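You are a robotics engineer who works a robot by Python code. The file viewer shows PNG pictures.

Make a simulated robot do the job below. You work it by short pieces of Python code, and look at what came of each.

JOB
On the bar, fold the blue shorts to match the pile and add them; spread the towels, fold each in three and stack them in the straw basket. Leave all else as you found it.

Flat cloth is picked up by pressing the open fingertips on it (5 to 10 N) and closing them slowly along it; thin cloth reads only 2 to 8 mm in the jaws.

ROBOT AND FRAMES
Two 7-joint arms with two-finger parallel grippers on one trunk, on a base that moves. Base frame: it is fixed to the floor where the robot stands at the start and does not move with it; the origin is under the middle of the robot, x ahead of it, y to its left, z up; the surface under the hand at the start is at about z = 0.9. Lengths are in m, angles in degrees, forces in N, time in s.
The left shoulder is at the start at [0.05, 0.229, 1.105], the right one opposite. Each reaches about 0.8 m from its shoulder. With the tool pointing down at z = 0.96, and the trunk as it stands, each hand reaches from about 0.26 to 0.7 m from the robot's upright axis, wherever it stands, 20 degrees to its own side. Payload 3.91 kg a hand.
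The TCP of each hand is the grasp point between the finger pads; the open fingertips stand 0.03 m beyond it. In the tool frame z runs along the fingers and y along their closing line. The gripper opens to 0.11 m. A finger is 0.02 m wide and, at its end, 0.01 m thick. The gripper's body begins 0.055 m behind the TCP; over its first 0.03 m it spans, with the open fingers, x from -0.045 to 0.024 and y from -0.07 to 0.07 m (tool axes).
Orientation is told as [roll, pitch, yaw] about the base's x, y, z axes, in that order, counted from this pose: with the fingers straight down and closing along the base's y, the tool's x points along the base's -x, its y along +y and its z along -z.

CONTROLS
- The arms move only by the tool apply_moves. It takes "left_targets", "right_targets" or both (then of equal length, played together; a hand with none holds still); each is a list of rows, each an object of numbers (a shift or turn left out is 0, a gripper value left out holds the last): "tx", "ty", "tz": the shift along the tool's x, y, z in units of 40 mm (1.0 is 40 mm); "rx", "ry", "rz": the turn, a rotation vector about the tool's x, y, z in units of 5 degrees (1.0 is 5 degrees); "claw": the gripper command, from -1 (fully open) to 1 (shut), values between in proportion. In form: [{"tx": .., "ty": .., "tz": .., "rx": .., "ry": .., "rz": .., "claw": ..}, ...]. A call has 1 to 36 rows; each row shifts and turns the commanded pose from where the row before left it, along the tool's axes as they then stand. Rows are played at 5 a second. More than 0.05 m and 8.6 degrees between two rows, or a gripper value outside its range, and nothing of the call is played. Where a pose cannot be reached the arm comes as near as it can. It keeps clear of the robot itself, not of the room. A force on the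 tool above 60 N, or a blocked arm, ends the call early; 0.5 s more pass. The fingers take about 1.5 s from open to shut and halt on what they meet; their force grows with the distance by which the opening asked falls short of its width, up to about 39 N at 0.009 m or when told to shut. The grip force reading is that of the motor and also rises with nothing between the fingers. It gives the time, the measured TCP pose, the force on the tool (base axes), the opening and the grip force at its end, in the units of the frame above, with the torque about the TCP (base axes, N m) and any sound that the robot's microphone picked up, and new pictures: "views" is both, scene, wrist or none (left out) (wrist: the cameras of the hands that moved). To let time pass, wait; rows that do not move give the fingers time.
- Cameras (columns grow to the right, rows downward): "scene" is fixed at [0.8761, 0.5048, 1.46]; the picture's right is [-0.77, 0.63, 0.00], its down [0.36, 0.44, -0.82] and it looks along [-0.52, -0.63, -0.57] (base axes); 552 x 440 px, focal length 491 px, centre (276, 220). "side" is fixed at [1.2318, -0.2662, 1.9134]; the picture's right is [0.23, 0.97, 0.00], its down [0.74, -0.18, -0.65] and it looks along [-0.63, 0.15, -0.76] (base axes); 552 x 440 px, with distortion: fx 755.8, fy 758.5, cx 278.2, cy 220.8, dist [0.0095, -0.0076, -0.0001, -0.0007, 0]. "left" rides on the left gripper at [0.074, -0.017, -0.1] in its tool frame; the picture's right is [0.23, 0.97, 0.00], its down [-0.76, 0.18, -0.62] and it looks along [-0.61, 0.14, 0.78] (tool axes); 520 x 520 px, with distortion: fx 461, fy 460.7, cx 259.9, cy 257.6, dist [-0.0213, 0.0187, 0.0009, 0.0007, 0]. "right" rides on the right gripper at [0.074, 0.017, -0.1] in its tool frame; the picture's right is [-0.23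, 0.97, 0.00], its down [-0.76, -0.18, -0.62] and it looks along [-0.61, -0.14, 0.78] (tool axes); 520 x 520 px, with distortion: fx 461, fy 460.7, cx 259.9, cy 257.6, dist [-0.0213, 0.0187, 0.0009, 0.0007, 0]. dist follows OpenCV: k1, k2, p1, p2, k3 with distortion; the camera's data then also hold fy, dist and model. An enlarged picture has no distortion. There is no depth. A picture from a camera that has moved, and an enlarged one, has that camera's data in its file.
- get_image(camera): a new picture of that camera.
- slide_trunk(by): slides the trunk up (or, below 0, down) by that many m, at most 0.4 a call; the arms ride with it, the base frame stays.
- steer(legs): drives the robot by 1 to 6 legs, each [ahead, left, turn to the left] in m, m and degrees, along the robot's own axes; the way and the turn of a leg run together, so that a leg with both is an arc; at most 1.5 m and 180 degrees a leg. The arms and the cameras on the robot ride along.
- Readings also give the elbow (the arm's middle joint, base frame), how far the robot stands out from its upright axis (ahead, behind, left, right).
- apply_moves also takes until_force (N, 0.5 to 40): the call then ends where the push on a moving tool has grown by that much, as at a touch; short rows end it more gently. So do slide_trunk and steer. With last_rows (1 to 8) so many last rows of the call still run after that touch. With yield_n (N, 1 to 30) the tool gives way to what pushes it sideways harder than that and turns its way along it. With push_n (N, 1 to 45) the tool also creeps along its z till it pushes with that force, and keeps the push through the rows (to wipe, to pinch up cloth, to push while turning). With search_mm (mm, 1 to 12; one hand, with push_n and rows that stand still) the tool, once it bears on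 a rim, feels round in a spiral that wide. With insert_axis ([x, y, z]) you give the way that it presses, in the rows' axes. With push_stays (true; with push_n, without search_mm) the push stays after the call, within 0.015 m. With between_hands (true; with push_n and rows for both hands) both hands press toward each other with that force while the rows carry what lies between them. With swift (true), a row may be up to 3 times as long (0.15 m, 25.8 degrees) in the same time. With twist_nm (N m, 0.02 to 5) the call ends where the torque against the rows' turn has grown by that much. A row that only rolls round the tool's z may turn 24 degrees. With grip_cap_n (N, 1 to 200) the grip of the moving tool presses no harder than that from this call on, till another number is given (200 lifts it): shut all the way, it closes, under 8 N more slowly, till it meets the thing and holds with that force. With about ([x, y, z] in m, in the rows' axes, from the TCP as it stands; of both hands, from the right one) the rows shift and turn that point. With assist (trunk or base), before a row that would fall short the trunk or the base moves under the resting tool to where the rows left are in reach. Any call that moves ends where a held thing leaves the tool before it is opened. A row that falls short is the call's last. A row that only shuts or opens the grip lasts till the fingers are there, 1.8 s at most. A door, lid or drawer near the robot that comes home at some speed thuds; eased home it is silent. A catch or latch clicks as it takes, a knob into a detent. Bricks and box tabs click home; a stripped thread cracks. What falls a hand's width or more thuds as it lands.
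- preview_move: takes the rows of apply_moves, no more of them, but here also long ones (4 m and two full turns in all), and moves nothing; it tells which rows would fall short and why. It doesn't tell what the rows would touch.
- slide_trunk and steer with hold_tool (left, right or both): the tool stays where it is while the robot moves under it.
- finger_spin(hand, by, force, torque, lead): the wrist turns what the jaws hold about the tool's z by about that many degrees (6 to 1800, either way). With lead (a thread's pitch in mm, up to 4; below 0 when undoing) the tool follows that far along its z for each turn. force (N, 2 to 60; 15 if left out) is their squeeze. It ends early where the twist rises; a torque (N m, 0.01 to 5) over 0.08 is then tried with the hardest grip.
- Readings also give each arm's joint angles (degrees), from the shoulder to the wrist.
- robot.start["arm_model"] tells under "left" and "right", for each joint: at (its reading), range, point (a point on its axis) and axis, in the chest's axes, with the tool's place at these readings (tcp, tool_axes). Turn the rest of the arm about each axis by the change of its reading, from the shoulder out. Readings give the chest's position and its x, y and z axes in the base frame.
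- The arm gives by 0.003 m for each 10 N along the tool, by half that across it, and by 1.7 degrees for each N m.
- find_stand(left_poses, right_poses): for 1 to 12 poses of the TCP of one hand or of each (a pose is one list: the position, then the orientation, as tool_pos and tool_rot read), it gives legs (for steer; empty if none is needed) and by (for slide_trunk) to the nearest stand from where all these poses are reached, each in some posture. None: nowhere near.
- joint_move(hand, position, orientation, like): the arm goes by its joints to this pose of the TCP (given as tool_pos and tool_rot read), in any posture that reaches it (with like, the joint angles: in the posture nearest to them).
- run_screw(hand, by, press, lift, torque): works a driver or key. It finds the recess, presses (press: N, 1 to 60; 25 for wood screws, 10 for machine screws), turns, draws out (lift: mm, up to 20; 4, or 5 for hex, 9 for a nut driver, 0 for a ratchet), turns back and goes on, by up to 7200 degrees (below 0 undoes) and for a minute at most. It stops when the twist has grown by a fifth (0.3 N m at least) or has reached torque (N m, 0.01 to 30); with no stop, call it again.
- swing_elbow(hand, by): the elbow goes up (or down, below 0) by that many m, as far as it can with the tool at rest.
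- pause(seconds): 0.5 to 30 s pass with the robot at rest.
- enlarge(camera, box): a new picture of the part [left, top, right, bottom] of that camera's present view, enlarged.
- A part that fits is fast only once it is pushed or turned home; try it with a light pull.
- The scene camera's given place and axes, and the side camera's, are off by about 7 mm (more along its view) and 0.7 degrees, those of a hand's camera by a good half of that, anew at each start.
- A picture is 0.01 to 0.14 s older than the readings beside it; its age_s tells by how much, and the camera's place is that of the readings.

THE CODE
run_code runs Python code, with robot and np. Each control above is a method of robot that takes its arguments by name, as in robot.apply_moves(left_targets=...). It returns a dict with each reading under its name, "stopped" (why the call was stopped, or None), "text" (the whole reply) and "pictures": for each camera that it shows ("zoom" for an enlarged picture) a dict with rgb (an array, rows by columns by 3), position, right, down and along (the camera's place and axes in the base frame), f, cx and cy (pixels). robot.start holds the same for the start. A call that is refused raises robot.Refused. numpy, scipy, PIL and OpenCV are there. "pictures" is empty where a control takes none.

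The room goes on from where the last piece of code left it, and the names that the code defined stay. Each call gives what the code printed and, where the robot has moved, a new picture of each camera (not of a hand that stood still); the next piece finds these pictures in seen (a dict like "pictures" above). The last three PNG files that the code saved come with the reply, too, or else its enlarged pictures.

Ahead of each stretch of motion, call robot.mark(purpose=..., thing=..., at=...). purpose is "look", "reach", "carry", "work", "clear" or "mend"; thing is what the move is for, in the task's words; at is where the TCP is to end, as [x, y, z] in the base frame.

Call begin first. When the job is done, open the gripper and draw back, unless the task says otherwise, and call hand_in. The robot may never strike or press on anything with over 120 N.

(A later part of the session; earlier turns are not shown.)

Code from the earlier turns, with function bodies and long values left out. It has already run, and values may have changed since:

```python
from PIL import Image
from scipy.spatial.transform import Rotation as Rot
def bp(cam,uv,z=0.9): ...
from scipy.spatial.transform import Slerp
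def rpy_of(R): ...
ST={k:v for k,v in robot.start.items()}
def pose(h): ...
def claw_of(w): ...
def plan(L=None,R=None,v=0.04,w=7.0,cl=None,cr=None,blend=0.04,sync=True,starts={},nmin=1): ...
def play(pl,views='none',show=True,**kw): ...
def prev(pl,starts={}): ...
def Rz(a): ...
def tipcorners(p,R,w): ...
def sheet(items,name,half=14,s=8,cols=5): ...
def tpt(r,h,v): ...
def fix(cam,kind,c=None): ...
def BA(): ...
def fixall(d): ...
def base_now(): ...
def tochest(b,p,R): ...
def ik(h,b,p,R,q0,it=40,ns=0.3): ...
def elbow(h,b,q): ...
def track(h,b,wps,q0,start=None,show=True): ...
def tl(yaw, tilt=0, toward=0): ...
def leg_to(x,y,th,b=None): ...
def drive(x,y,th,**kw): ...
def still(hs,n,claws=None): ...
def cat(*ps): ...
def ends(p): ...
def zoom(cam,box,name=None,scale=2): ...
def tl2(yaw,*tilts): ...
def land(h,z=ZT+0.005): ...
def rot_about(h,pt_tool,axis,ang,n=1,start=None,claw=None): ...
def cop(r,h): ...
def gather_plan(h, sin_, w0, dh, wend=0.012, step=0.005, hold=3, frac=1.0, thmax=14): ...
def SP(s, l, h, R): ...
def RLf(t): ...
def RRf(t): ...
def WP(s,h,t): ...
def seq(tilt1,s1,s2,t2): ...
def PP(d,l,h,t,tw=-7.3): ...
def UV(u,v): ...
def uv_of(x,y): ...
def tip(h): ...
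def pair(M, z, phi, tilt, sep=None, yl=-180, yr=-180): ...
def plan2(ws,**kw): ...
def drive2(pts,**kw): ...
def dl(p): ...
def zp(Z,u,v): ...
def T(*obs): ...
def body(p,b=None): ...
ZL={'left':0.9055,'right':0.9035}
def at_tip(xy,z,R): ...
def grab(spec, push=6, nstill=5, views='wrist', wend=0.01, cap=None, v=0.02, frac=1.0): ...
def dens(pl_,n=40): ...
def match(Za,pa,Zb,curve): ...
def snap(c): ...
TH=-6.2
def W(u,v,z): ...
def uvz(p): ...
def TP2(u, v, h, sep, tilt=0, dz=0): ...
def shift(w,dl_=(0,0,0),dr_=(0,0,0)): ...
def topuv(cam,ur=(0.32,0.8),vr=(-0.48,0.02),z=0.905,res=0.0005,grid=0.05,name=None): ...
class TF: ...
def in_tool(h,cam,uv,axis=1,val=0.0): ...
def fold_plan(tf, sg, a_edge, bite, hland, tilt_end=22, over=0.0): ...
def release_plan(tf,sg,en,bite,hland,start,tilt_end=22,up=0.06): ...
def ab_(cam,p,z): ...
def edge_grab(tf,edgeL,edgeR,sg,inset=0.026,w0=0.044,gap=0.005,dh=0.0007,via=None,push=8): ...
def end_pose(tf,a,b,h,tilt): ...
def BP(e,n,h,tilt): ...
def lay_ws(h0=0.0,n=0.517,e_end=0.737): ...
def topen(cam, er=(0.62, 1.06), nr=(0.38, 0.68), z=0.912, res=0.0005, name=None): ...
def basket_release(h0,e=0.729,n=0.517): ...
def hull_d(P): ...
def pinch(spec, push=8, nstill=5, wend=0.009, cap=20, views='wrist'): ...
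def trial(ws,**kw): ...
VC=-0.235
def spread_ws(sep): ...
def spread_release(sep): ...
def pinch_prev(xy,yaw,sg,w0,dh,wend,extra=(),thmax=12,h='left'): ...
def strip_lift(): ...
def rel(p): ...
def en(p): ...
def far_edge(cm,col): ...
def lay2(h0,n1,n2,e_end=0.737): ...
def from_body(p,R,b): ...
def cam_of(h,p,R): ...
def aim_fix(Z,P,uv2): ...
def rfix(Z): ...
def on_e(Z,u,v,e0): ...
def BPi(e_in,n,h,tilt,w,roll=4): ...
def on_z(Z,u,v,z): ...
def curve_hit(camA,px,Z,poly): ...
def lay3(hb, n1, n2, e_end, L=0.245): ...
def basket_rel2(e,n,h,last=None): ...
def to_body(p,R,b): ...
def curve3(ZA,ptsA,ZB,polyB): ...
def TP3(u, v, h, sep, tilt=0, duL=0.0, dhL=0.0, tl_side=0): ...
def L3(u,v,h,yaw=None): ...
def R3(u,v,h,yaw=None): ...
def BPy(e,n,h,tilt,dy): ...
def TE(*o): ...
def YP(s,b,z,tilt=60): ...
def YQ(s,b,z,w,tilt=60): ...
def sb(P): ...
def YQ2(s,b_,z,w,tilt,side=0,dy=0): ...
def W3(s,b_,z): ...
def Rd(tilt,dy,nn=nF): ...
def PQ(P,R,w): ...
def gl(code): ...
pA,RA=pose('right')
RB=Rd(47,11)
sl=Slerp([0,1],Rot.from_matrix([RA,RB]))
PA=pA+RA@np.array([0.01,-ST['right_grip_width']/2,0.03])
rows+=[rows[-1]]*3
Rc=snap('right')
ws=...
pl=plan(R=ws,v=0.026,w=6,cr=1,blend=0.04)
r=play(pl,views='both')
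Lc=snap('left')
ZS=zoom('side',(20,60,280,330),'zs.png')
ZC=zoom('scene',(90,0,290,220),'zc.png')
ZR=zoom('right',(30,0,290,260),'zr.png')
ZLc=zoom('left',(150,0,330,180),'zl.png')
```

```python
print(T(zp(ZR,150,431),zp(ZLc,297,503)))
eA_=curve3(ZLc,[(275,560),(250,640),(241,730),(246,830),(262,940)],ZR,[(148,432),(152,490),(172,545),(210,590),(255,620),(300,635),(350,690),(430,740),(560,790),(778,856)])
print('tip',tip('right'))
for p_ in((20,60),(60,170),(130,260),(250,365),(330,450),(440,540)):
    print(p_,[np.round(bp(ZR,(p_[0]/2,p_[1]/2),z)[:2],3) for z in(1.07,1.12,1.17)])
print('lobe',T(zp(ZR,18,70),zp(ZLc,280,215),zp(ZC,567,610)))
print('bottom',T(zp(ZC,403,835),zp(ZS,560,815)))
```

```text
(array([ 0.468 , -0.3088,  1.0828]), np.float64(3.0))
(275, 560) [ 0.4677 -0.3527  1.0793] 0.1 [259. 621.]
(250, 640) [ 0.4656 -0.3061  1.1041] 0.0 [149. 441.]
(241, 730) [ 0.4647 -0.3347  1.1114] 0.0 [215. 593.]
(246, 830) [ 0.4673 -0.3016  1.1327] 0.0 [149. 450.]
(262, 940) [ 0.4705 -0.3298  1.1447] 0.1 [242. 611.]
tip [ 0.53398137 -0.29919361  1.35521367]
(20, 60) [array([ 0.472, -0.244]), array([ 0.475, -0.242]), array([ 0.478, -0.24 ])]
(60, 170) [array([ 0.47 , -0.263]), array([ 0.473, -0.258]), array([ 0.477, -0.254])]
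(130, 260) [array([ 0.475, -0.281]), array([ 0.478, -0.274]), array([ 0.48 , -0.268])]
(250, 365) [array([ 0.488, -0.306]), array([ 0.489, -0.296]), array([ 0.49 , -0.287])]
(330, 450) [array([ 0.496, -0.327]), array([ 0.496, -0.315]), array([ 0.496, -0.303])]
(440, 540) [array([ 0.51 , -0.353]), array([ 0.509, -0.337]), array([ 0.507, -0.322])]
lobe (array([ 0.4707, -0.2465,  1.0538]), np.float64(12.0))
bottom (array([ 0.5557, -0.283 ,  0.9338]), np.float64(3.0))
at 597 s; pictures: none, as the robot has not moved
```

```python
b=base_now()
RH=at_tip((0.585,-0.315),1.35,tl2(-115,(22,-20)))
cA=np.array([0.520,-0.296,1.075]); hd=-73
def LG(c,back,up,hd=hd,tilt=66):
    R=tl2(hd,(tilt,hd)); return (np.array(c)+[0,0,up]-R[:,2]*back,R)
def TP4(u,v,h,sep,tilt=0,side=30,duR=0.0,dhR=0.0):
    RL=tl2(TH-90,(tilt,TH)); RR=tl2(TH-270,(side,TH+90),(tilt,TH))
    return [(W(u,v+sep/2,ZL['left']+h)-RL@np.array([0,0,0.03]),RL),(W(u+duR,v-sep/2,ZL['right']+h+dhR)-RR@np.array([0,0,0.03]),RR)]
qL=track('left',b,[LG(cA,0.11,0.026),LG(cA,-0.005,0.026)],ST['left_joint angles'])
qR=track('right',b,[RH],ST['right_joint angles'])
seq=[TP4(0.58,VC,0.35,0.245,10,40),TP4(0.50,VC,0.35,0.25,12,40),TP4(0.40,VC,0.345,0.25,12,40),TP4(0.355,VC,0.305,0.25,10,40),TP4(0.39,VC,0.25,0.25,6,40),TP4(0.52,VC,0.125,0.25,2,35),TP4(0.69,VC,0.012,0.25,0,28),TP4(0.755,VC,0.05,0.25,6,25)]
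track('right',b,[at_tip((0.57,-0.37),1.31,tl2(-195,(15,20)))]+[s[1] for s in seq]+[TP2(0.42,VC,0.085,0.25,0)[1]],qR)
track('left',b,[at_tip((0.53,-0.22),1.17,tl2(-85,(35,-70)))]+[s[0] for s in seq],qL)
```

```text
left [ 0.491 -0.2    1.146] [ -0. -66. -73.] q [ 98  64 -86 129 100 -30  -1] err 0.000 0.0 elbow [0.33 0.24 1.19]
  left [ 0.521 -0.3    1.099] [ -0. -66. -73.] q [ 92  43 -91 118  72 -26  22] err 0.000 0.0 elbow [0.41 0.16 1.18]
  right [ 0.574 -0.311  1.378] [  22.    2. -115.] q [ 143   -6 -115   36  -53  103  -35] err 0.000 0.0 elbow [ 0.29 -0.43  1.41]
  right [ 0.563 -0.373  1.339] [ -9.  12. 164.] q [ 140   13 -110   56  -50   97   50] err 0.000 0.0 elbow [ 0.29 -0.54  1.4 ]
  right [ 0.532 -0.437  1.276] [-13. -39.  92.] q [ 131   45 -105   83  -37   76  125] err 0.000 0.0 elbow [ 0.24 -0.69  1.32]
  right [ 0.451 -0.431  1.276] [-16. -39.  94.] q [ 137   57 -102  103  -39   74  135] err 0.000 0.0 elbow [ 0.19 -0.72  1.3 ]
  right [ 0.352 -0.42   1.271] [-16. -39.  94.] q [141  68 -94 121 -38  75 148] err 0.000 0.0 elbow [ 0.15 -0.75  1.27]
  right [ 0.308 -0.415  1.231] [-13. -39.  92.] q [140  75 -92 133 -38  73 153] err 0.000 0.0 elbow [ 0.12 -0.76  1.24]
  right [ 0.344 -0.419  1.176] [ -8. -40.  89.] q [130  75 -97 133 -45  68 148] err 0.000 0.0 elbow [ 0.14 -0.76  1.23]
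  right [ 0.475 -0.431  1.053] [ -2. -35.  85.] q [ 109   59 -106  112  -57   60  133] err 0.000 0.0 elbow [ 0.23 -0.73  1.22]
  right [ 0.646 -0.446  0.942] [ -0. -28.  84.] q [  90   29 -102   59  -58   68  111] err 0.000 0.0 elbow [ 0.35 -0.63  1.16]
  right [ 0.708 -0.452  0.981] [ -7. -25.  87.] q [ 91  17 -99  36 -60  74 102] err 0.000 0.0 elbow [ 0.38 -0.57  1.17]
  right [ 0.379 -0.403  1.018] [  0.   0. -96.] q [104  45 -96 130 -80  87  -7] err 0.000 0.0 elbow [ 0.29 -0.69  1.22]
  left [ 0.524 -0.204  1.195] [ 10. -34. -88.] q [114  44 -85 107 111 -70 -12] err 0.000 0.0 elbow [0.39 0.17 1.26]
  left [ 0.559 -0.174  1.285] [ 10.   0. -96.] q [ 130   23  -94   74  115 -105  -36] err 0.000 0.0 elbow [0.38 0.07 1.36]
  left [ 0.479 -0.163  1.285] [ 12.   0. -96.] q [ 138   31  -94   93  122 -102  -24] err 0.000 0.0 elbow [0.35 0.11 1.37]
  left [ 0.38  -0.152  1.28 ] [ 12.   0. -96.] q [ 144   36  -89  110  132 -101  -10] err 0.000 0.0 elbow [0.32 0.14 1.38]
  left [ 0.336 -0.147  1.24 ] [ 10.   0. -96.] q [143  38 -86 122 135 -97  -2] err 0.000 0.0 elbow [0.32 0.15 1.37]
  left [ 0.373 -0.151  1.185] [  6.   0. -96.] q [134  39 -90 123 127 -93  -4] err 0.000 0.0 elbow [0.35 0.15 1.34]
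  left [ 0.504 -0.165  1.06 ] [  2.   0. -96.] q [ 114   35 -103  108  107  -85  -19] err 0.000 0.0 elbow [0.41 0.12 1.27]
  left [ 0.674 -0.184  0.948] [  0.   0. -96.] q [  93   16 -103   57   99  -82  -49] err 0.000 0.0 elbow [0.46 0.02 1.18]
  left [ 0.736 -0.191  0.985] [  6.   0. -96.] q [ 93   5 -99  34  97 -83 -61] err 0.000 0.0 elbow [ 0.46 -0.03  1.18]
at 597 s; pictures: none, as the robot has not moved
```

```python
RH=at_tip((0.578,-0.328),1.35,tl2(-115,(22,-20)))
cA=np.array([0.513,-0.309,1.075])
pl=plan(L=[LG(cA,0.12,0.026)],R=[RH],v=0.022,w=3.5,cl=claw_of(0.04),cr=1); r=prev(pl); assert 'short' not in r['text']
robot.mark(purpose='reach',thing='yellow towel, second corner',at=np.round(LG(cA,-0.005,0.026)[0],3).tolist())
r=play(pl,views='wrist')
Lc=snap('left'); Image.fromarray(Lc['rgb']).resize((1040,1040),Image.LANCZOS).save('l.png')
ZR=zoom('right',(30,0,290,260),'zr.png')
```

```text
10 rows: every row is in reach
t=599.1 stopped=None
 left p=[0.4802, -0.2047, 1.1498] r=[-0.3, -65.7, -72.8] F=[0.6, 1.0, -0.1] w=0.0400 g=0.1 j=[102, 64, -89, 130, 99, -29, 2]
 right p=[0.5679, -0.3252, 1.3773] r=[21.8, 1.9, -114.9] F=[0.5, 0.8, -1.1] w=0.0026 g=20.1 j=[147, -5, -125, 40, -44, 99, -37]
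 base [0.0715, -0.2268, -7.0] chest [0.0694, -0.2269, 1.1661]
  > left joints allow a turn about the tool's z of: [170.0, -220.0]
  > right joints allow a turn about the tool's z of: [210.0, -140.0]
  > stops so far: 2, the hardest at 105 N
at 600 s; pictures: scene, right, left, side, l.png, zr.png
```

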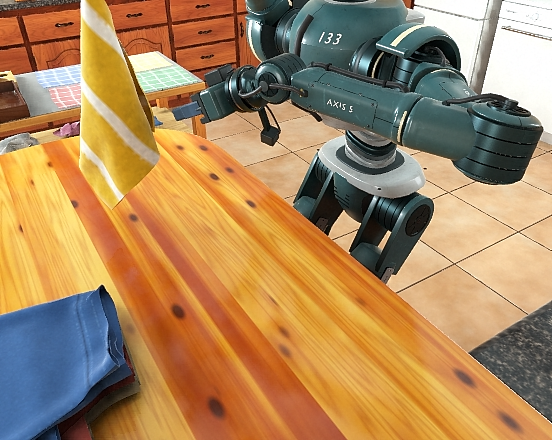

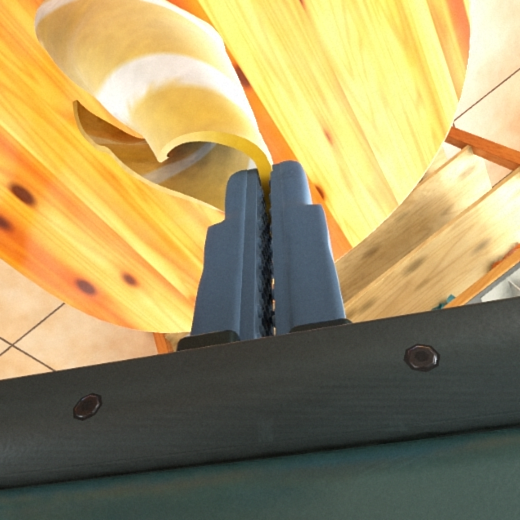

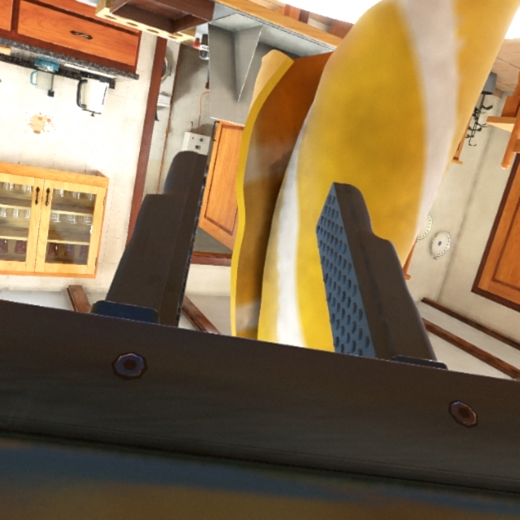

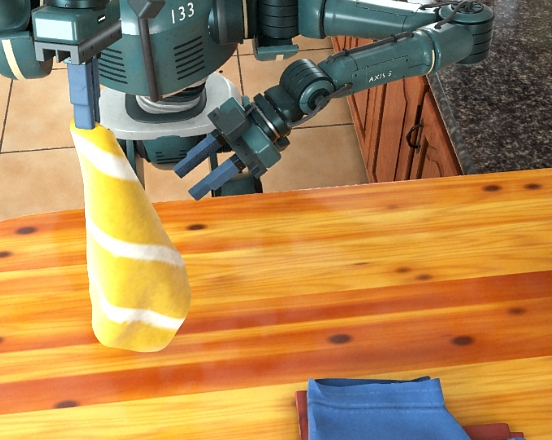

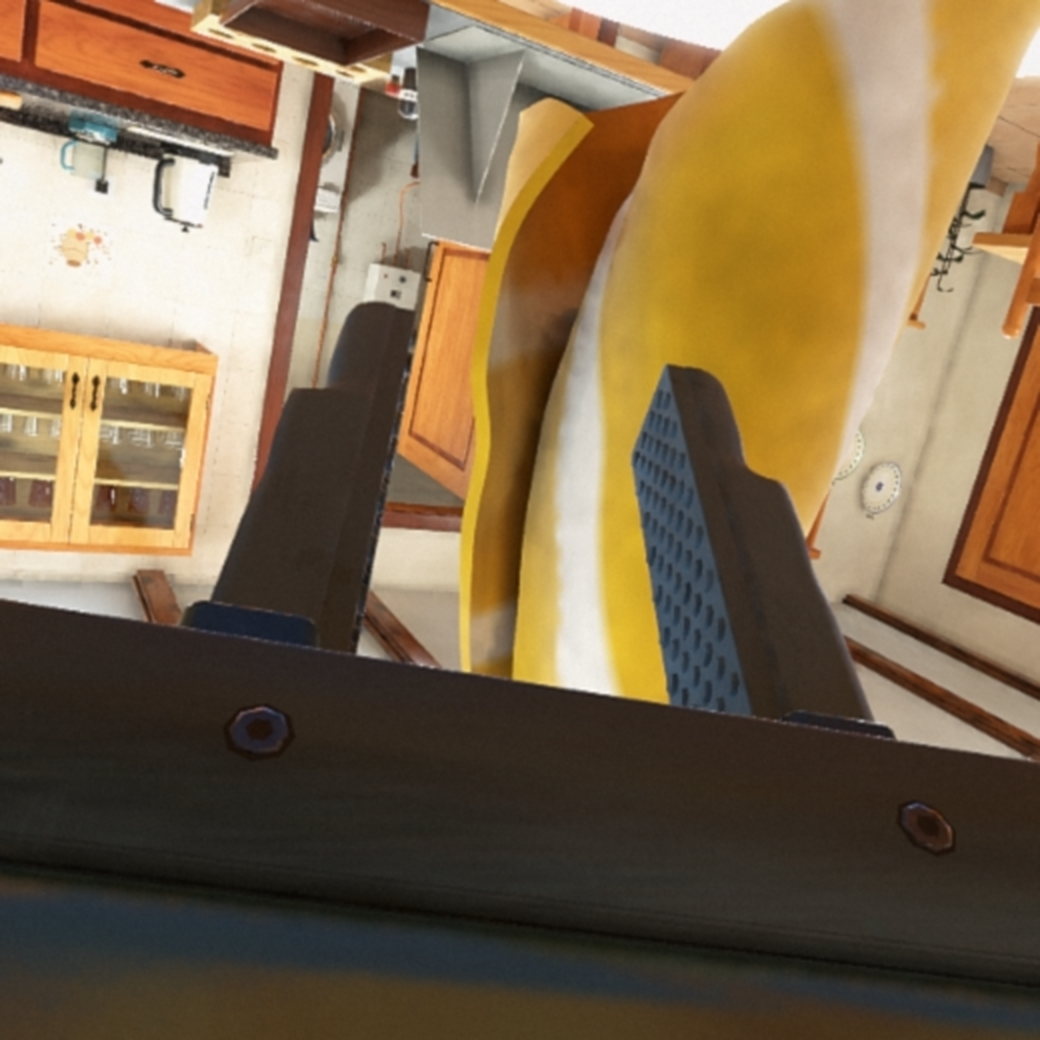

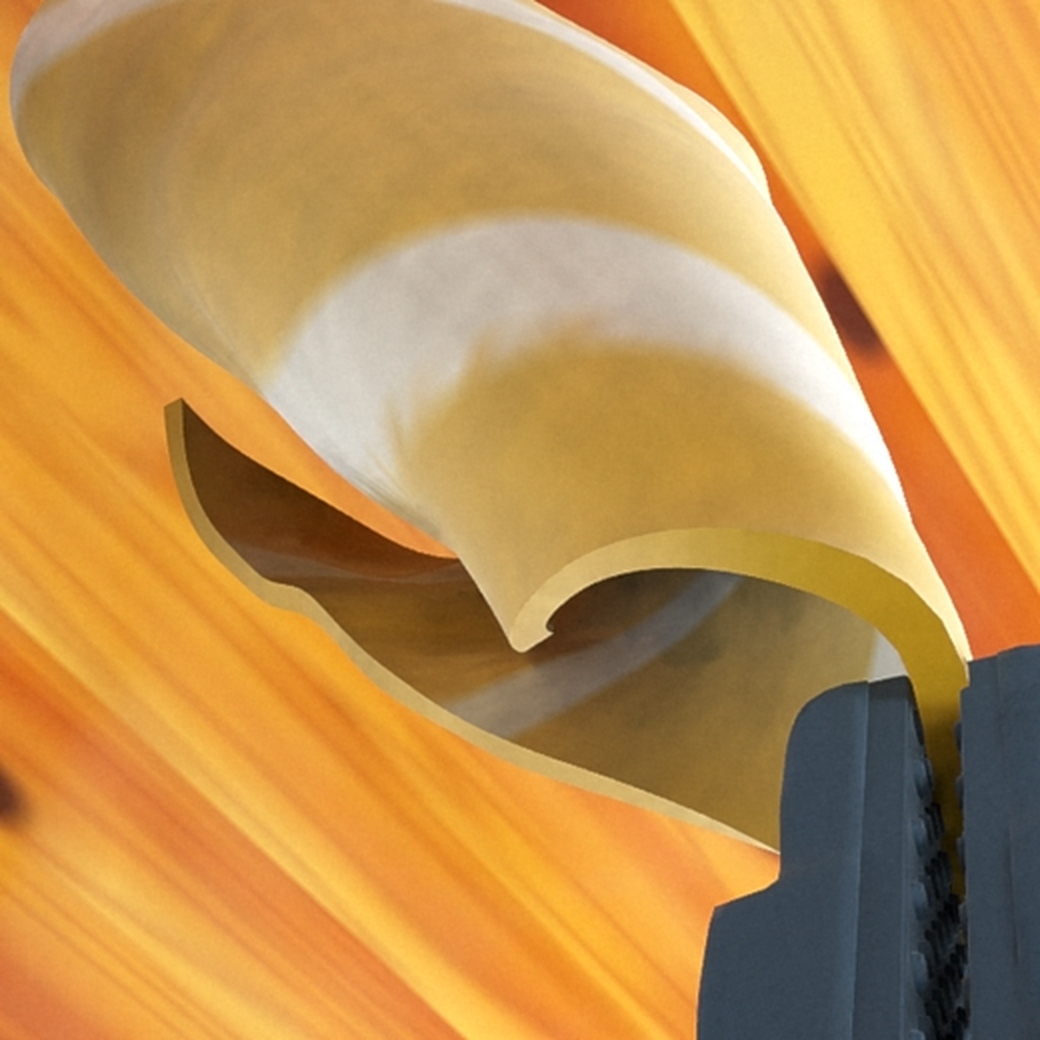

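```python
ZLc=zoom('left',(200,20,400,220),'zl.png')
ZR=zoom('right',(30,0,290,260),'zr.png')
ZC=zoom('scene',(100,70,220,170),'zc.png')
```

```text
at 603 s; pictures: zl.png, zr.png, zc.png
```

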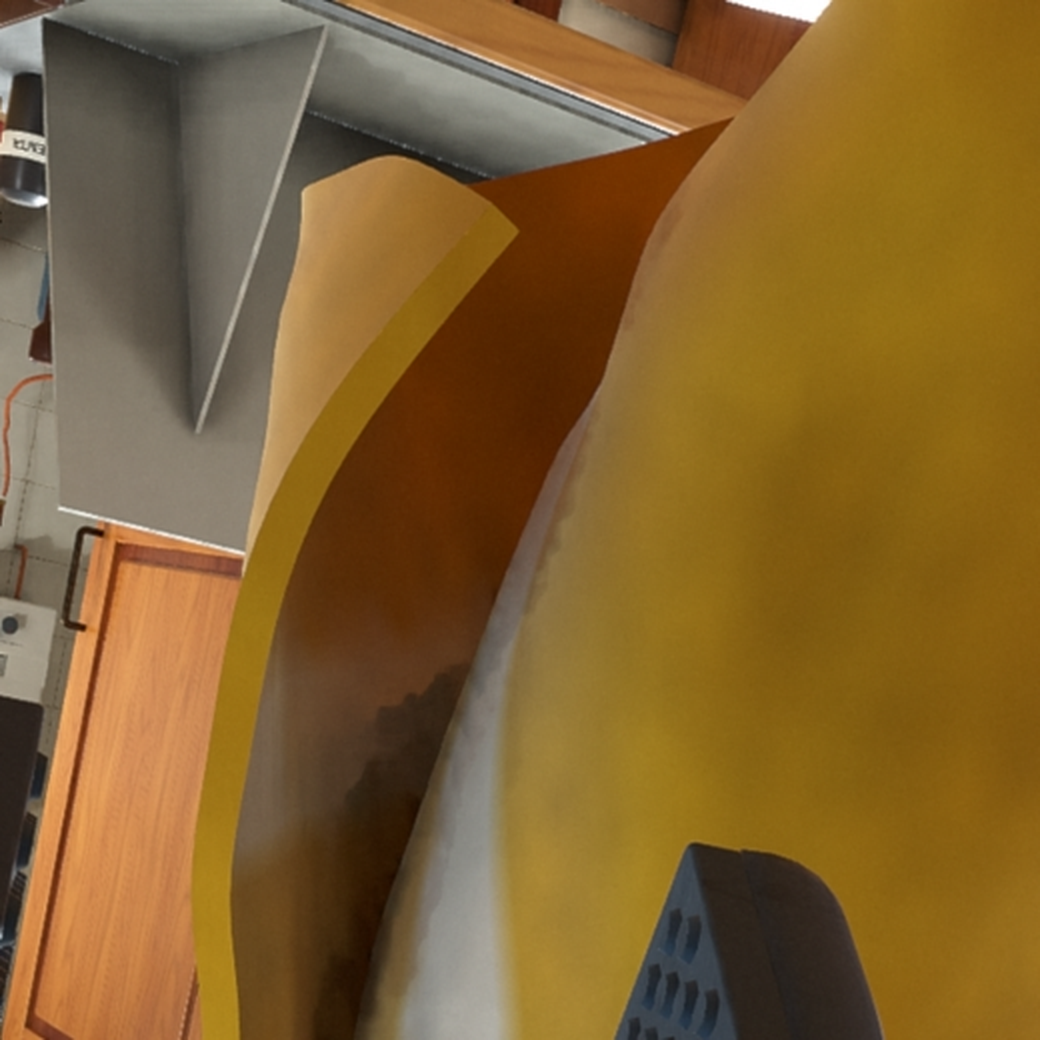

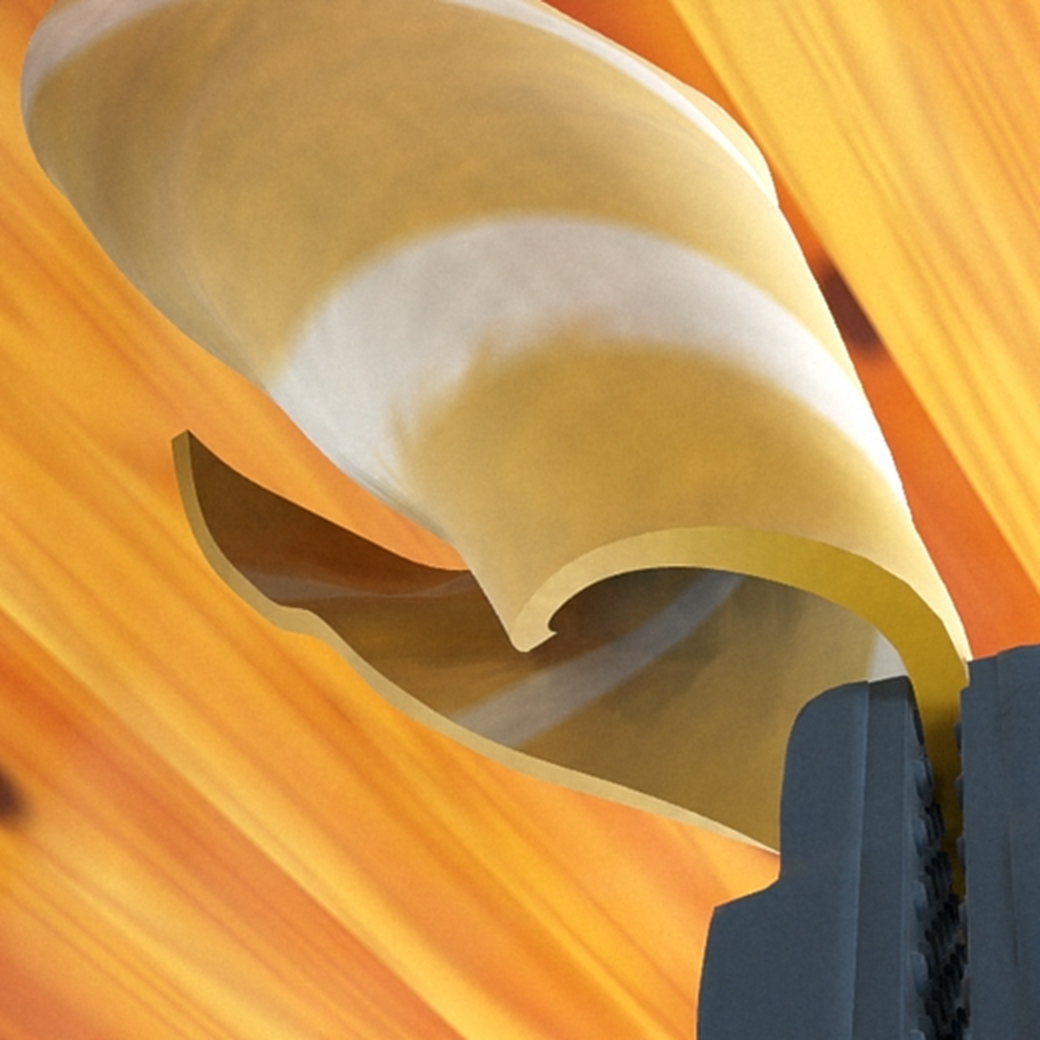

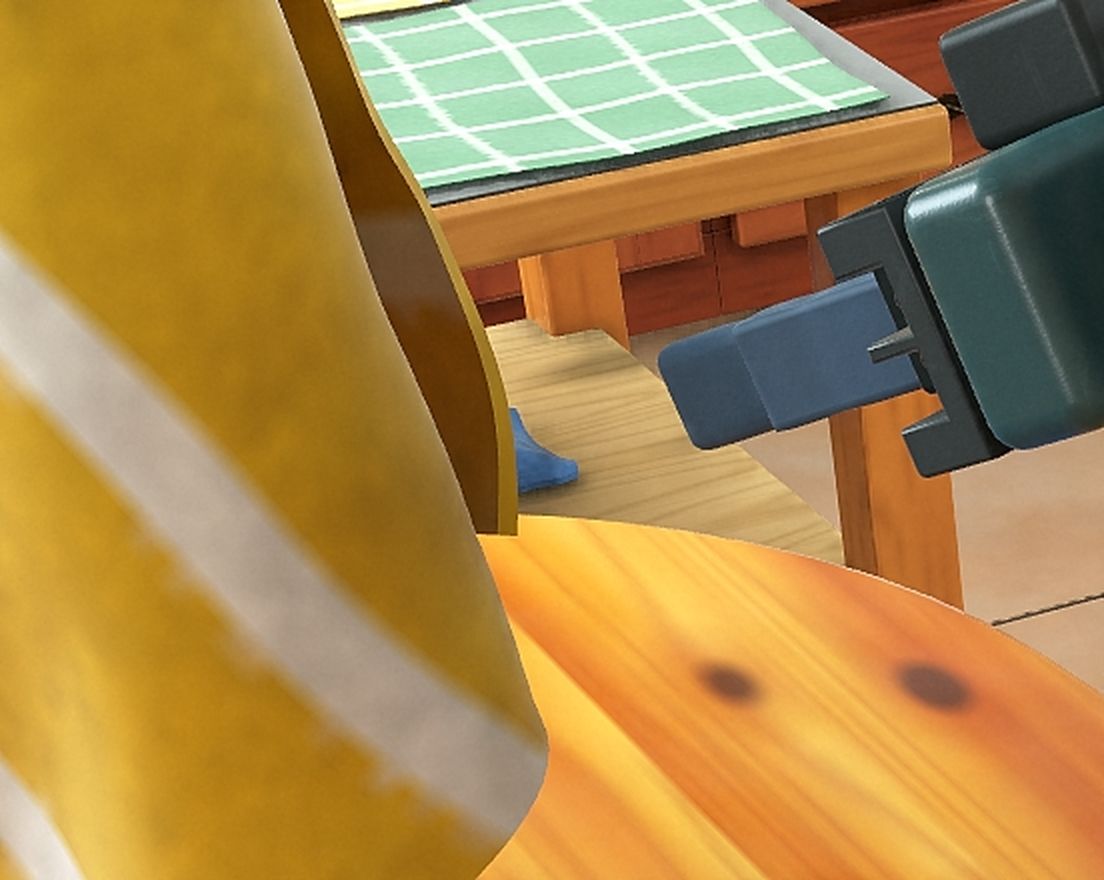

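```python
pL,RL_=pose('left')
def inL(P): return np.round(RL_.T@(np.array(P)-pL),4)
cA,e=T(zp(ZLc,505,218),zp(ZR,180,436)); print(cA,e,inL(cA))
c2,e=T(zp(ZLc,505,218),zp(ZR,180,436),zp(ZC,508,535)); print(c2,e,inL(c2))
cs=curve3(ZLc,[(420,310),(345,410),(285,520),(250,630),(222,760),(213,900),(218,1030)],ZR,[(180,436),(187,490),(208,545),(245,588),(285,618),(320,628),(370,680),(440,735),(560,780)])
for c_3 in cs: print(inL(c_3))
print('edge C')
for p_ in((230,478),(300,515),(380,550),(440,570)):
    print(p_,[inL(bp(ZR,(p_[0]/2,p_[1]/2),z)) for z in(1.05,1.065)])
print('lobe')
for p_ in((25,120),(120,265),(200,342),(270,395),(350,470)):
    print(p_,[inL(bp(ZR,(p_[0]/2,p_[1]/2),z)) for z in(1.06,1.10,1.14)])
```

```text
[ 0.5192 -0.3074  1.0812] 4.9 [0.0174 0.0076 0.1281]
[ 0.5183 -0.3065  1.0798] 5.2 [0.0191 0.007  0.1277]
(420, 310) [ 0.517  -0.308   1.0899] 1.1 [180. 436.]
(345, 410) [ 0.5138 -0.3108  1.0997] 0.1 [184. 465.]
(285, 520) [ 0.5114 -0.3137  1.1105] 0.1 [190. 498.]
(250, 630) [ 0.5109 -0.316   1.1213] 0.1 [200. 524.]
(222, 760) [ 0.5112 -0.3177  1.1342] 0.0 [211. 549.]
(213, 900) [ 0.5133 -0.3173  1.1481] 0.1 [221. 560.]
(218, 1030) [ 0.5157 -0.3152  1.1609] 0.0 [224. 563.]
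[0.0095 0.0053 0.1245]
[-0.0001  0.0014  0.122 ]
[-0.0108 -0.0018  0.1195]
[-0.0215 -0.003   0.1169]
[-0.034  -0.0032  0.1132]
[-0.0467 -0.0011  0.1077]
[-0.0579  0.0018  0.1012]
edge C
(230, 478) [array([ 0.0391, -0.0067,  0.156 ]), array([ 0.0262, -0.0038,  0.148 ])]
(300, 515) [array([ 0.0325, -0.0073,  0.1707]), array([ 0.0198, -0.0044,  0.1622])]
(380, 550) [array([ 0.0248, -0.0065,  0.1876]), array([ 0.0124, -0.0035,  0.1786])]
(440, 570) [array([ 0.0191, -0.0045,  0.2003]), array([ 0.0069, -0.0016,  0.1908])]
lobe
(25, 120) [array([0.0544, 0.0398, 0.0976]), array([0.0178, 0.0434, 0.0814]), array([-0.0188,  0.047 ,  0.0652])]
(120, 265) [array([0.0446, 0.0241, 0.1193]), array([0.0089, 0.0292, 0.1011]), array([-0.0267,  0.0342,  0.0828])]
(200, 342) [array([0.037 , 0.0179, 0.1363]), array([0.002 , 0.0236, 0.1164]), array([-0.0329,  0.0292,  0.0965])]
(270, 395) [array([0.0303, 0.0149, 0.1509]), array([-0.004 ,  0.0208,  0.1297]), array([-0.0383,  0.0268,  0.1084])]
(350, 470) [array([0.0218, 0.0084, 0.1698]), array([-0.0116,  0.015 ,  0.1467]), array([-0.0451,  0.0216,  0.1237])]
at 603 s; pictures: none, as the robot has not moved
```

```python
ws=[(pL+RL_@np.array([-0.006,-0.011,0.06]),RL_),(pL+RL_@np.array([-0.007,-0.009,0.122]),RL_)]
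pl=plan(L=ws,v=0.016,cl=claw_of(0.036),blend=0.02); r=prev(pl); assert 'short' not in r['text']
r=play(pl,views='wrist')
Lc=snap('left'); Image.fromarray(Lc['rgb']).resize((1040,1040),Image.LANCZOS).save('l.png')
ZR=zoom('right',(0,0,260,260),'zr.png')
```

```text
9 rows: every row is in reach
t=605.3 stopped=None
 left p=[0.505, -0.3162, 1.106] r=[0.4, -66.1, -73.3] F=[0.5, 1.0, -0.1] w=0.0358 g=0.0 j=[95, 40, -92, 120, 65, -27, 32]
 base [0.0715, -0.2268, -7.0] chest [0.0693, -0.2269, 1.1662]
  > left joints allow a turn about the tool's z of: [360.0, -190.0]
  > stops so far: 2, the hardest at 105 N
at 606 s; pictures: scene, left, side, l.png, zr.png
```

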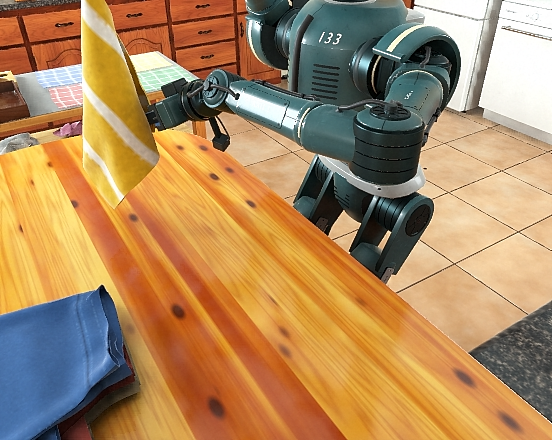

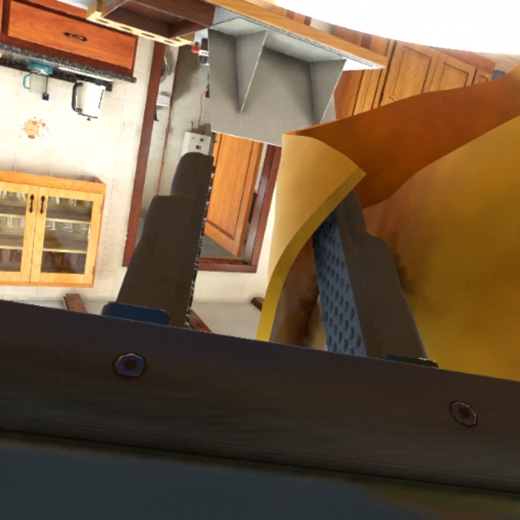

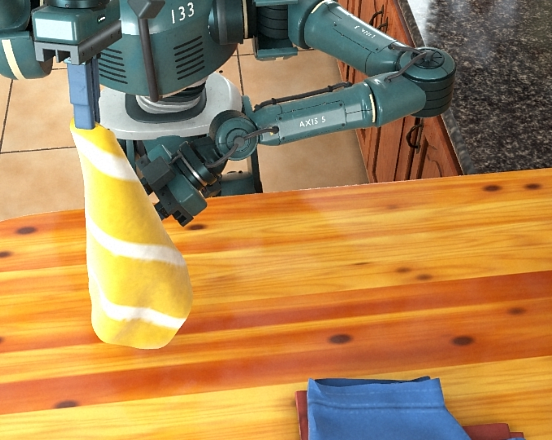

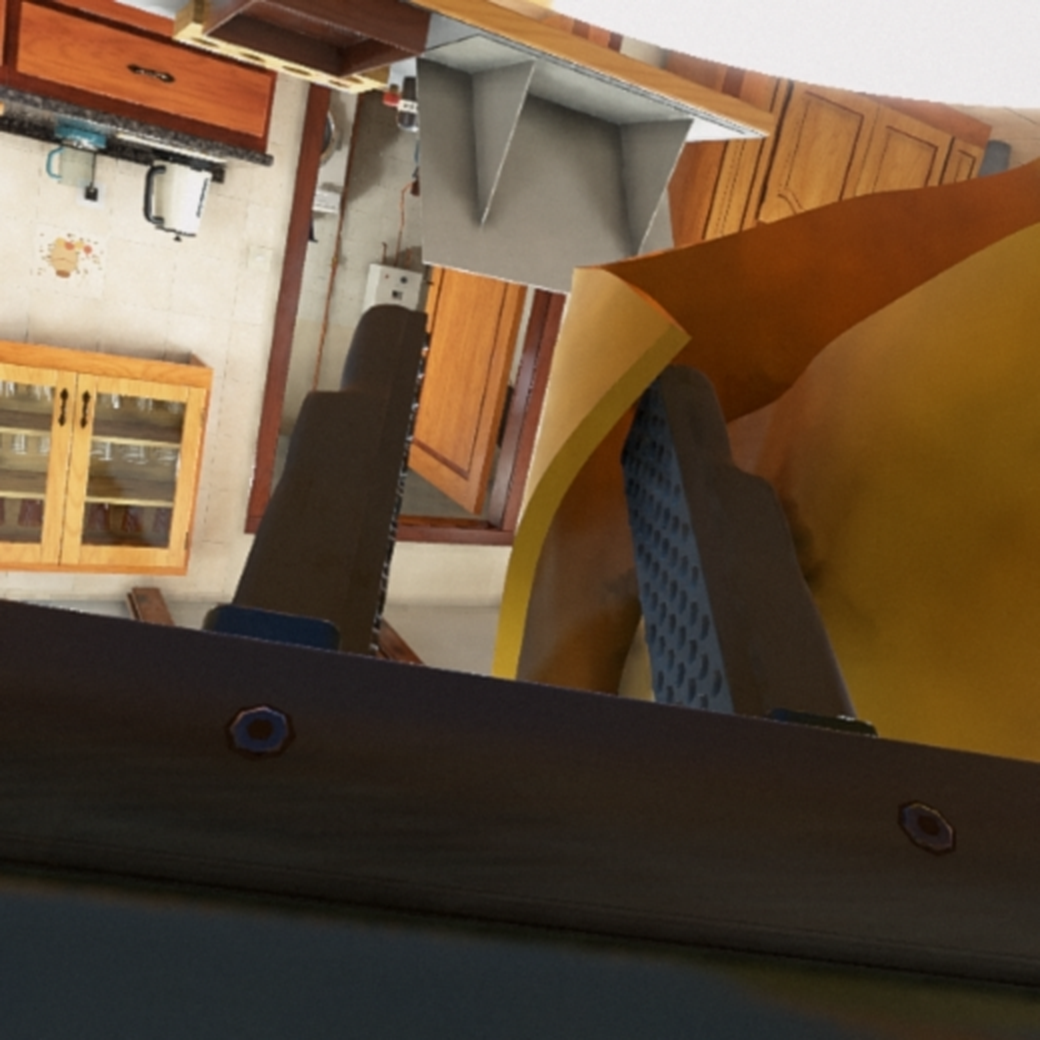

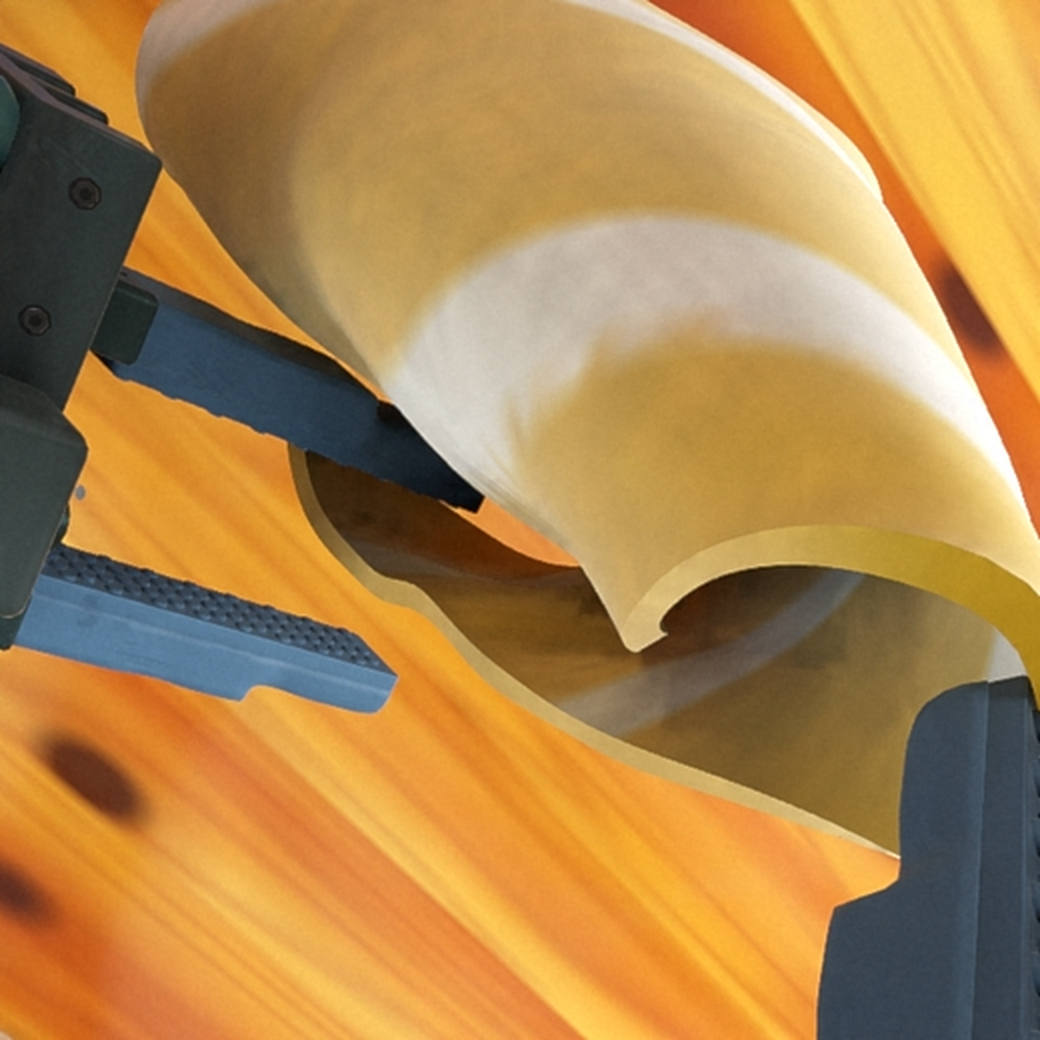

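```python
pL,RL_=pose('left')
pl={'left':[(pL+RL_@np.array([0,y_,0.0]),RL_,1.0) for y_ in(0.002,0.004,0.006,0.006,0.006)]}
r=play(pl,views='wrist',grip_cap_n=20)
sep=0.248
E=TP4(0.58,VC,0.35,sep,10,40)
wl=[at_tip((0.512,-0.275),1.135,tl2(-80,(50,-75))),at_tip((0.53,-0.205),1.195,tl2(-88,(28,-65))),E[0]]
wr=[at_tip((0.572,-0.355),1.335,tl2(-150,(18,-5))),at_tip((0.56,-0.395),1.30,tl2(-210,(20,40))),E[1]]
pl=plan(L=wl,R=wr,v=0.026,w=7.5,cl=1,cr=1,blend=0.03); r=prev(pl)
for (a1,A1,_),(a2,A2,_) in list(zip(pl['left'],pl['right']))[::2]:
    e1=a1+A1@[-0.01,0,-0.003]; e2=a2+A2@[-0.01,0,0.03]; print(np.round(e1,3),np.round(e2,3),round(np.linalg.norm(e1-e2),3),np.round(rpy_of(A2)))
```

```text
t=607.9 stopped=None
 left p=[0.5105, -0.3146, 1.1061] r=[0.2, -66.1, -73.3] F=[0.6, 1.0, -0.2] w=0.0038 g=8.4 j=[97, 40, -94, 119, 67, -25, 30]
 base [0.0715, -0.2269, -7.0] chest [0.0696, -0.2269, 1.1644]
  > left joints allow a turn about the tool's z of: [360.0, -200.0]
  > stops so far: 2, the hardest at 105 N
24 rows: every row is in reach
[ 0.51  -0.31   1.121] [ 0.573 -0.341  1.348] 0.237 [  21.    4. -118.]
[ 0.509 -0.286  1.141] [ 0.568 -0.35   1.341] 0.218 [  17.    9. -132.]
[ 0.508 -0.262  1.161] [ 0.564 -0.36   1.332] 0.205 [  12.   14. -146.]
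[ 0.51  -0.247  1.176] [ 0.56  -0.367  1.325] 0.197 [   5.   16. -161.]
[ 0.513 -0.233  1.191] [ 0.556 -0.373  1.317] 0.193 [  -3.   15. -176.]
[ 0.517 -0.22   1.206] [ 0.554 -0.379  1.309] 0.193 [-10.  13. 170.]
[ 0.522 -0.208  1.222] [ 0.551 -0.386  1.301] 0.197 [-16.   9. 156.]
[ 0.528 -0.2    1.235] [ 0.548 -0.391  1.293] 0.201 [-21.   2. 143.]
[ 0.534 -0.195  1.248] [ 0.545 -0.395  1.285] 0.204 [-22.  -8. 132.]
[ 0.542 -0.191  1.26 ] [ 0.542 -0.4    1.277] 0.209 [-22. -18. 121.]
[ 0.549 -0.187  1.272] [ 0.539 -0.404  1.27 ] 0.218 [-20. -28. 110.]
[ 0.556 -0.183  1.285] [ 0.538 -0.41   1.262] 0.229 [-15. -37.  96.]
at 608 s; pictures: scene, left, side
```

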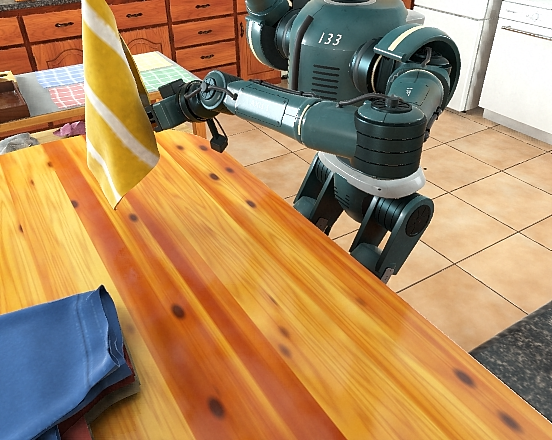

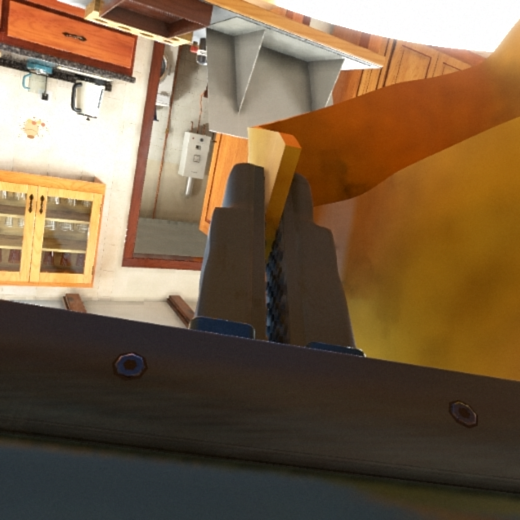

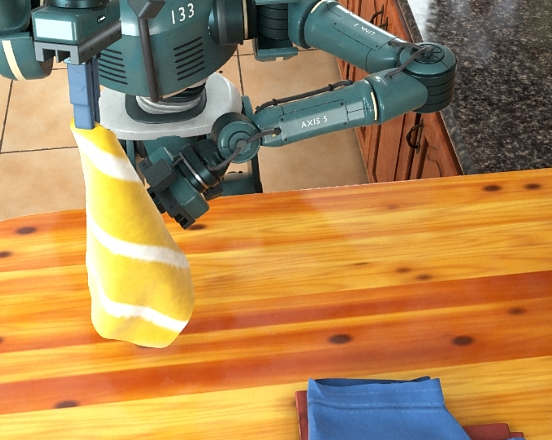

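```python
sep=0.255
E=TP4(0.58,VC,0.35,sep,10,42)
wl=[at_tip((0.512,-0.27),1.145,tl2(-80,(50,-75))),at_tip((0.53,-0.20),1.215,tl2(-88,(28,-65))),E[0]]
wr=[at_tip((0.57,-0.358),1.345,tl2(-150,(18,-5))),at_tip((0.56,-0.40),1.32,tl2(-210,(20,40))),E[1]]
pl=plan(L=wl,R=wr,v=0.026,w=7.5,cl=1,cr=1,blend=0.03); r=prev(pl); assert 'short' not in r['text']
print(max(np.linalg.norm(a1+A1@[-0.01,0,-0.003]-a2-A2@[-0.01,0,0.03]) for (a1,A1,_),(a2,A2,_) in zip(pl['left'],pl['right'])))
robot.mark(purpose='work',thing='yellow towel (spread)',at=np.round(E[0][0],3).tolist())
r=play(pl,views='both')
ZS=zoom('side',(0,90,290,330),'zs.png')
```

```text
24 rows: every row is in reach
0.2392458989784459
t=615.8 stopped=None
 left p=[0.5605, -0.1693, 1.2851] r=[9.7, 0.1, -96.1] F=[0.1, -0.6, 0.0] w=0.0035 g=18.3 j=[130, 23, -94, 73, 114, -106, -37]
 right p=[0.5314, -0.442, 1.2749] r=[-13.1, -41.4, 92.6] F=[0.4, 0.7, -0.2] w=0.0026 g=20.0 j=[143, 42, -125, 83, -22, 71, 114]
 base [0.0715, -0.2268, -7.0] chest [0.0695, -0.2272, 1.1663]
  > left joints allow a turn about the tool's z of: [130.0, -230.0]
  > right joints allow a turn about the tool's z of: [70.0, -310.0]
  > stops so far: 2, the hardest at 105 N
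at 616 s; pictures: scene, right, left, side, zs.png
```

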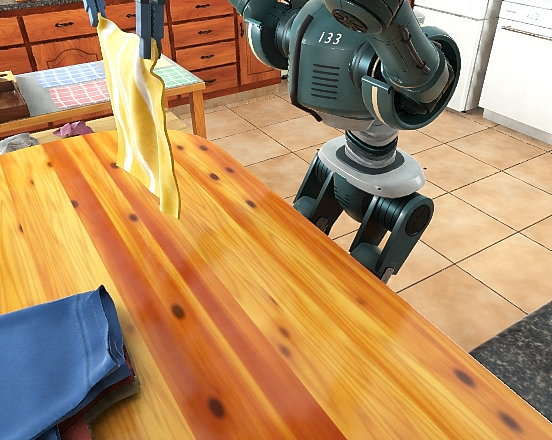

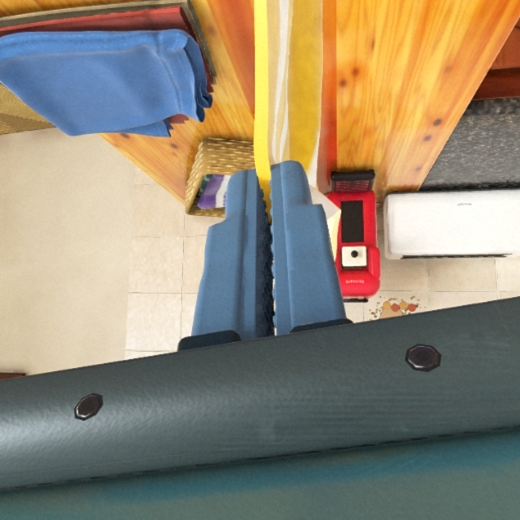

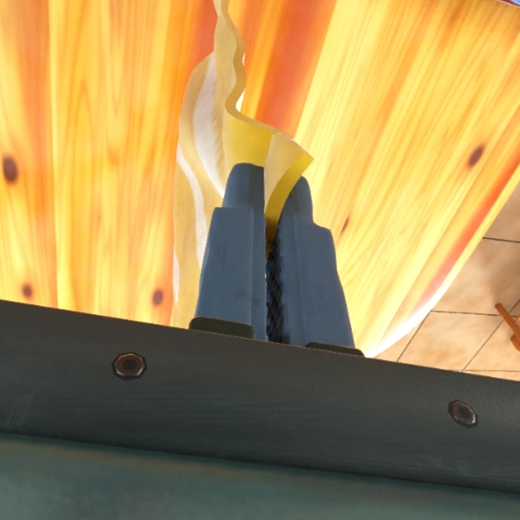

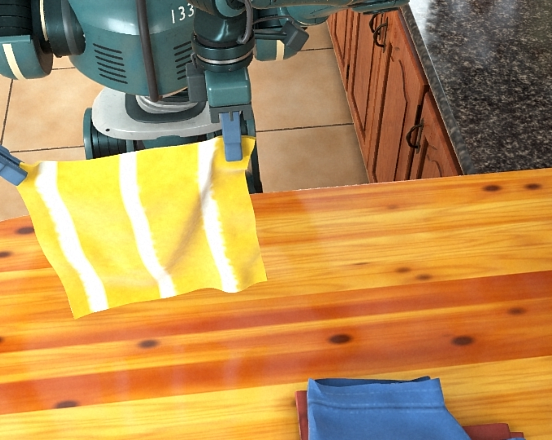

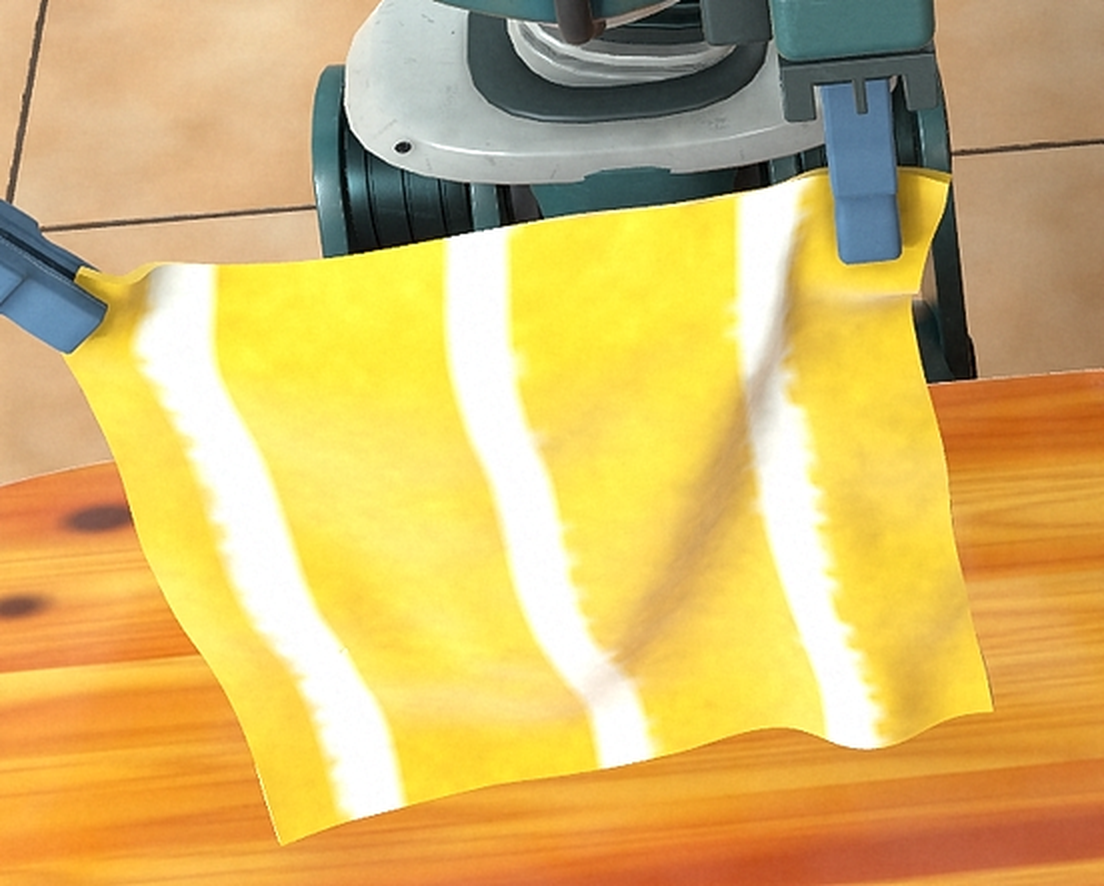

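```python
sep=0.264
prof=[(0.50,0.35,12,42,0,0.02),(0.40,0.345,12,42,0,0.022),(0.355,0.305,10,42,0,0.022),(0.39,0.25,6,42,0.004,0.021),(0.52,0.125,2,40,0.014,0.014),(0.63,0.04,0,37,0.019,0.005),(0.69,0.012,0,35,0.02,0.001)]
ws=[TP4(u,VC-0.005,h,sep,t,s_,du,dh) for u,h,t,s_,du,dh in prof]
pl=plan(L=[w_[0] for w_ in ws],R=[w_[1] for w_ in ws],v=0.028,w=6,cl=1,cr=1,blend=0.04); r=prev(pl); assert 'short' not in r['text']
robot.mark(purpose='work',thing='yellow towel (spread)',at=np.round(ws[-1][0][0],3).tolist())
r=play(pl,views='both')
S=snap('side'); topuv(S,name='t.png')
```

```text
27 rows: every row is in reach
t=622.2 stopped=None
 left p=[0.6739, -0.1825, 0.9475] r=[0.2, 0.1, -96.0] F=[0.2, -0.7, 0.6] w=0.0035 g=19.0 j=[95, 15, -108, 56, 103, -79, -50]
 right p=[0.6636, -0.4626, 0.9414] r=[-0.1, -35.5, 83.9] F=[-0.1, 0.6, 0.7] w=0.0026 g=20.4 j=[92, 26, -113, 47, -37, 68, 96]
 base [0.0715, -0.2268, -7.0] chest [0.0692, -0.227, 1.1663]
  > left joints allow a turn about the tool's z of: [120.0, -230.0]
  > right joints allow a turn about the tool's z of: [90.0, -270.0]
  > stops so far: 2, the hardest at 105 N
at 622 s; pictures: scene, right, left, side, t.png
```

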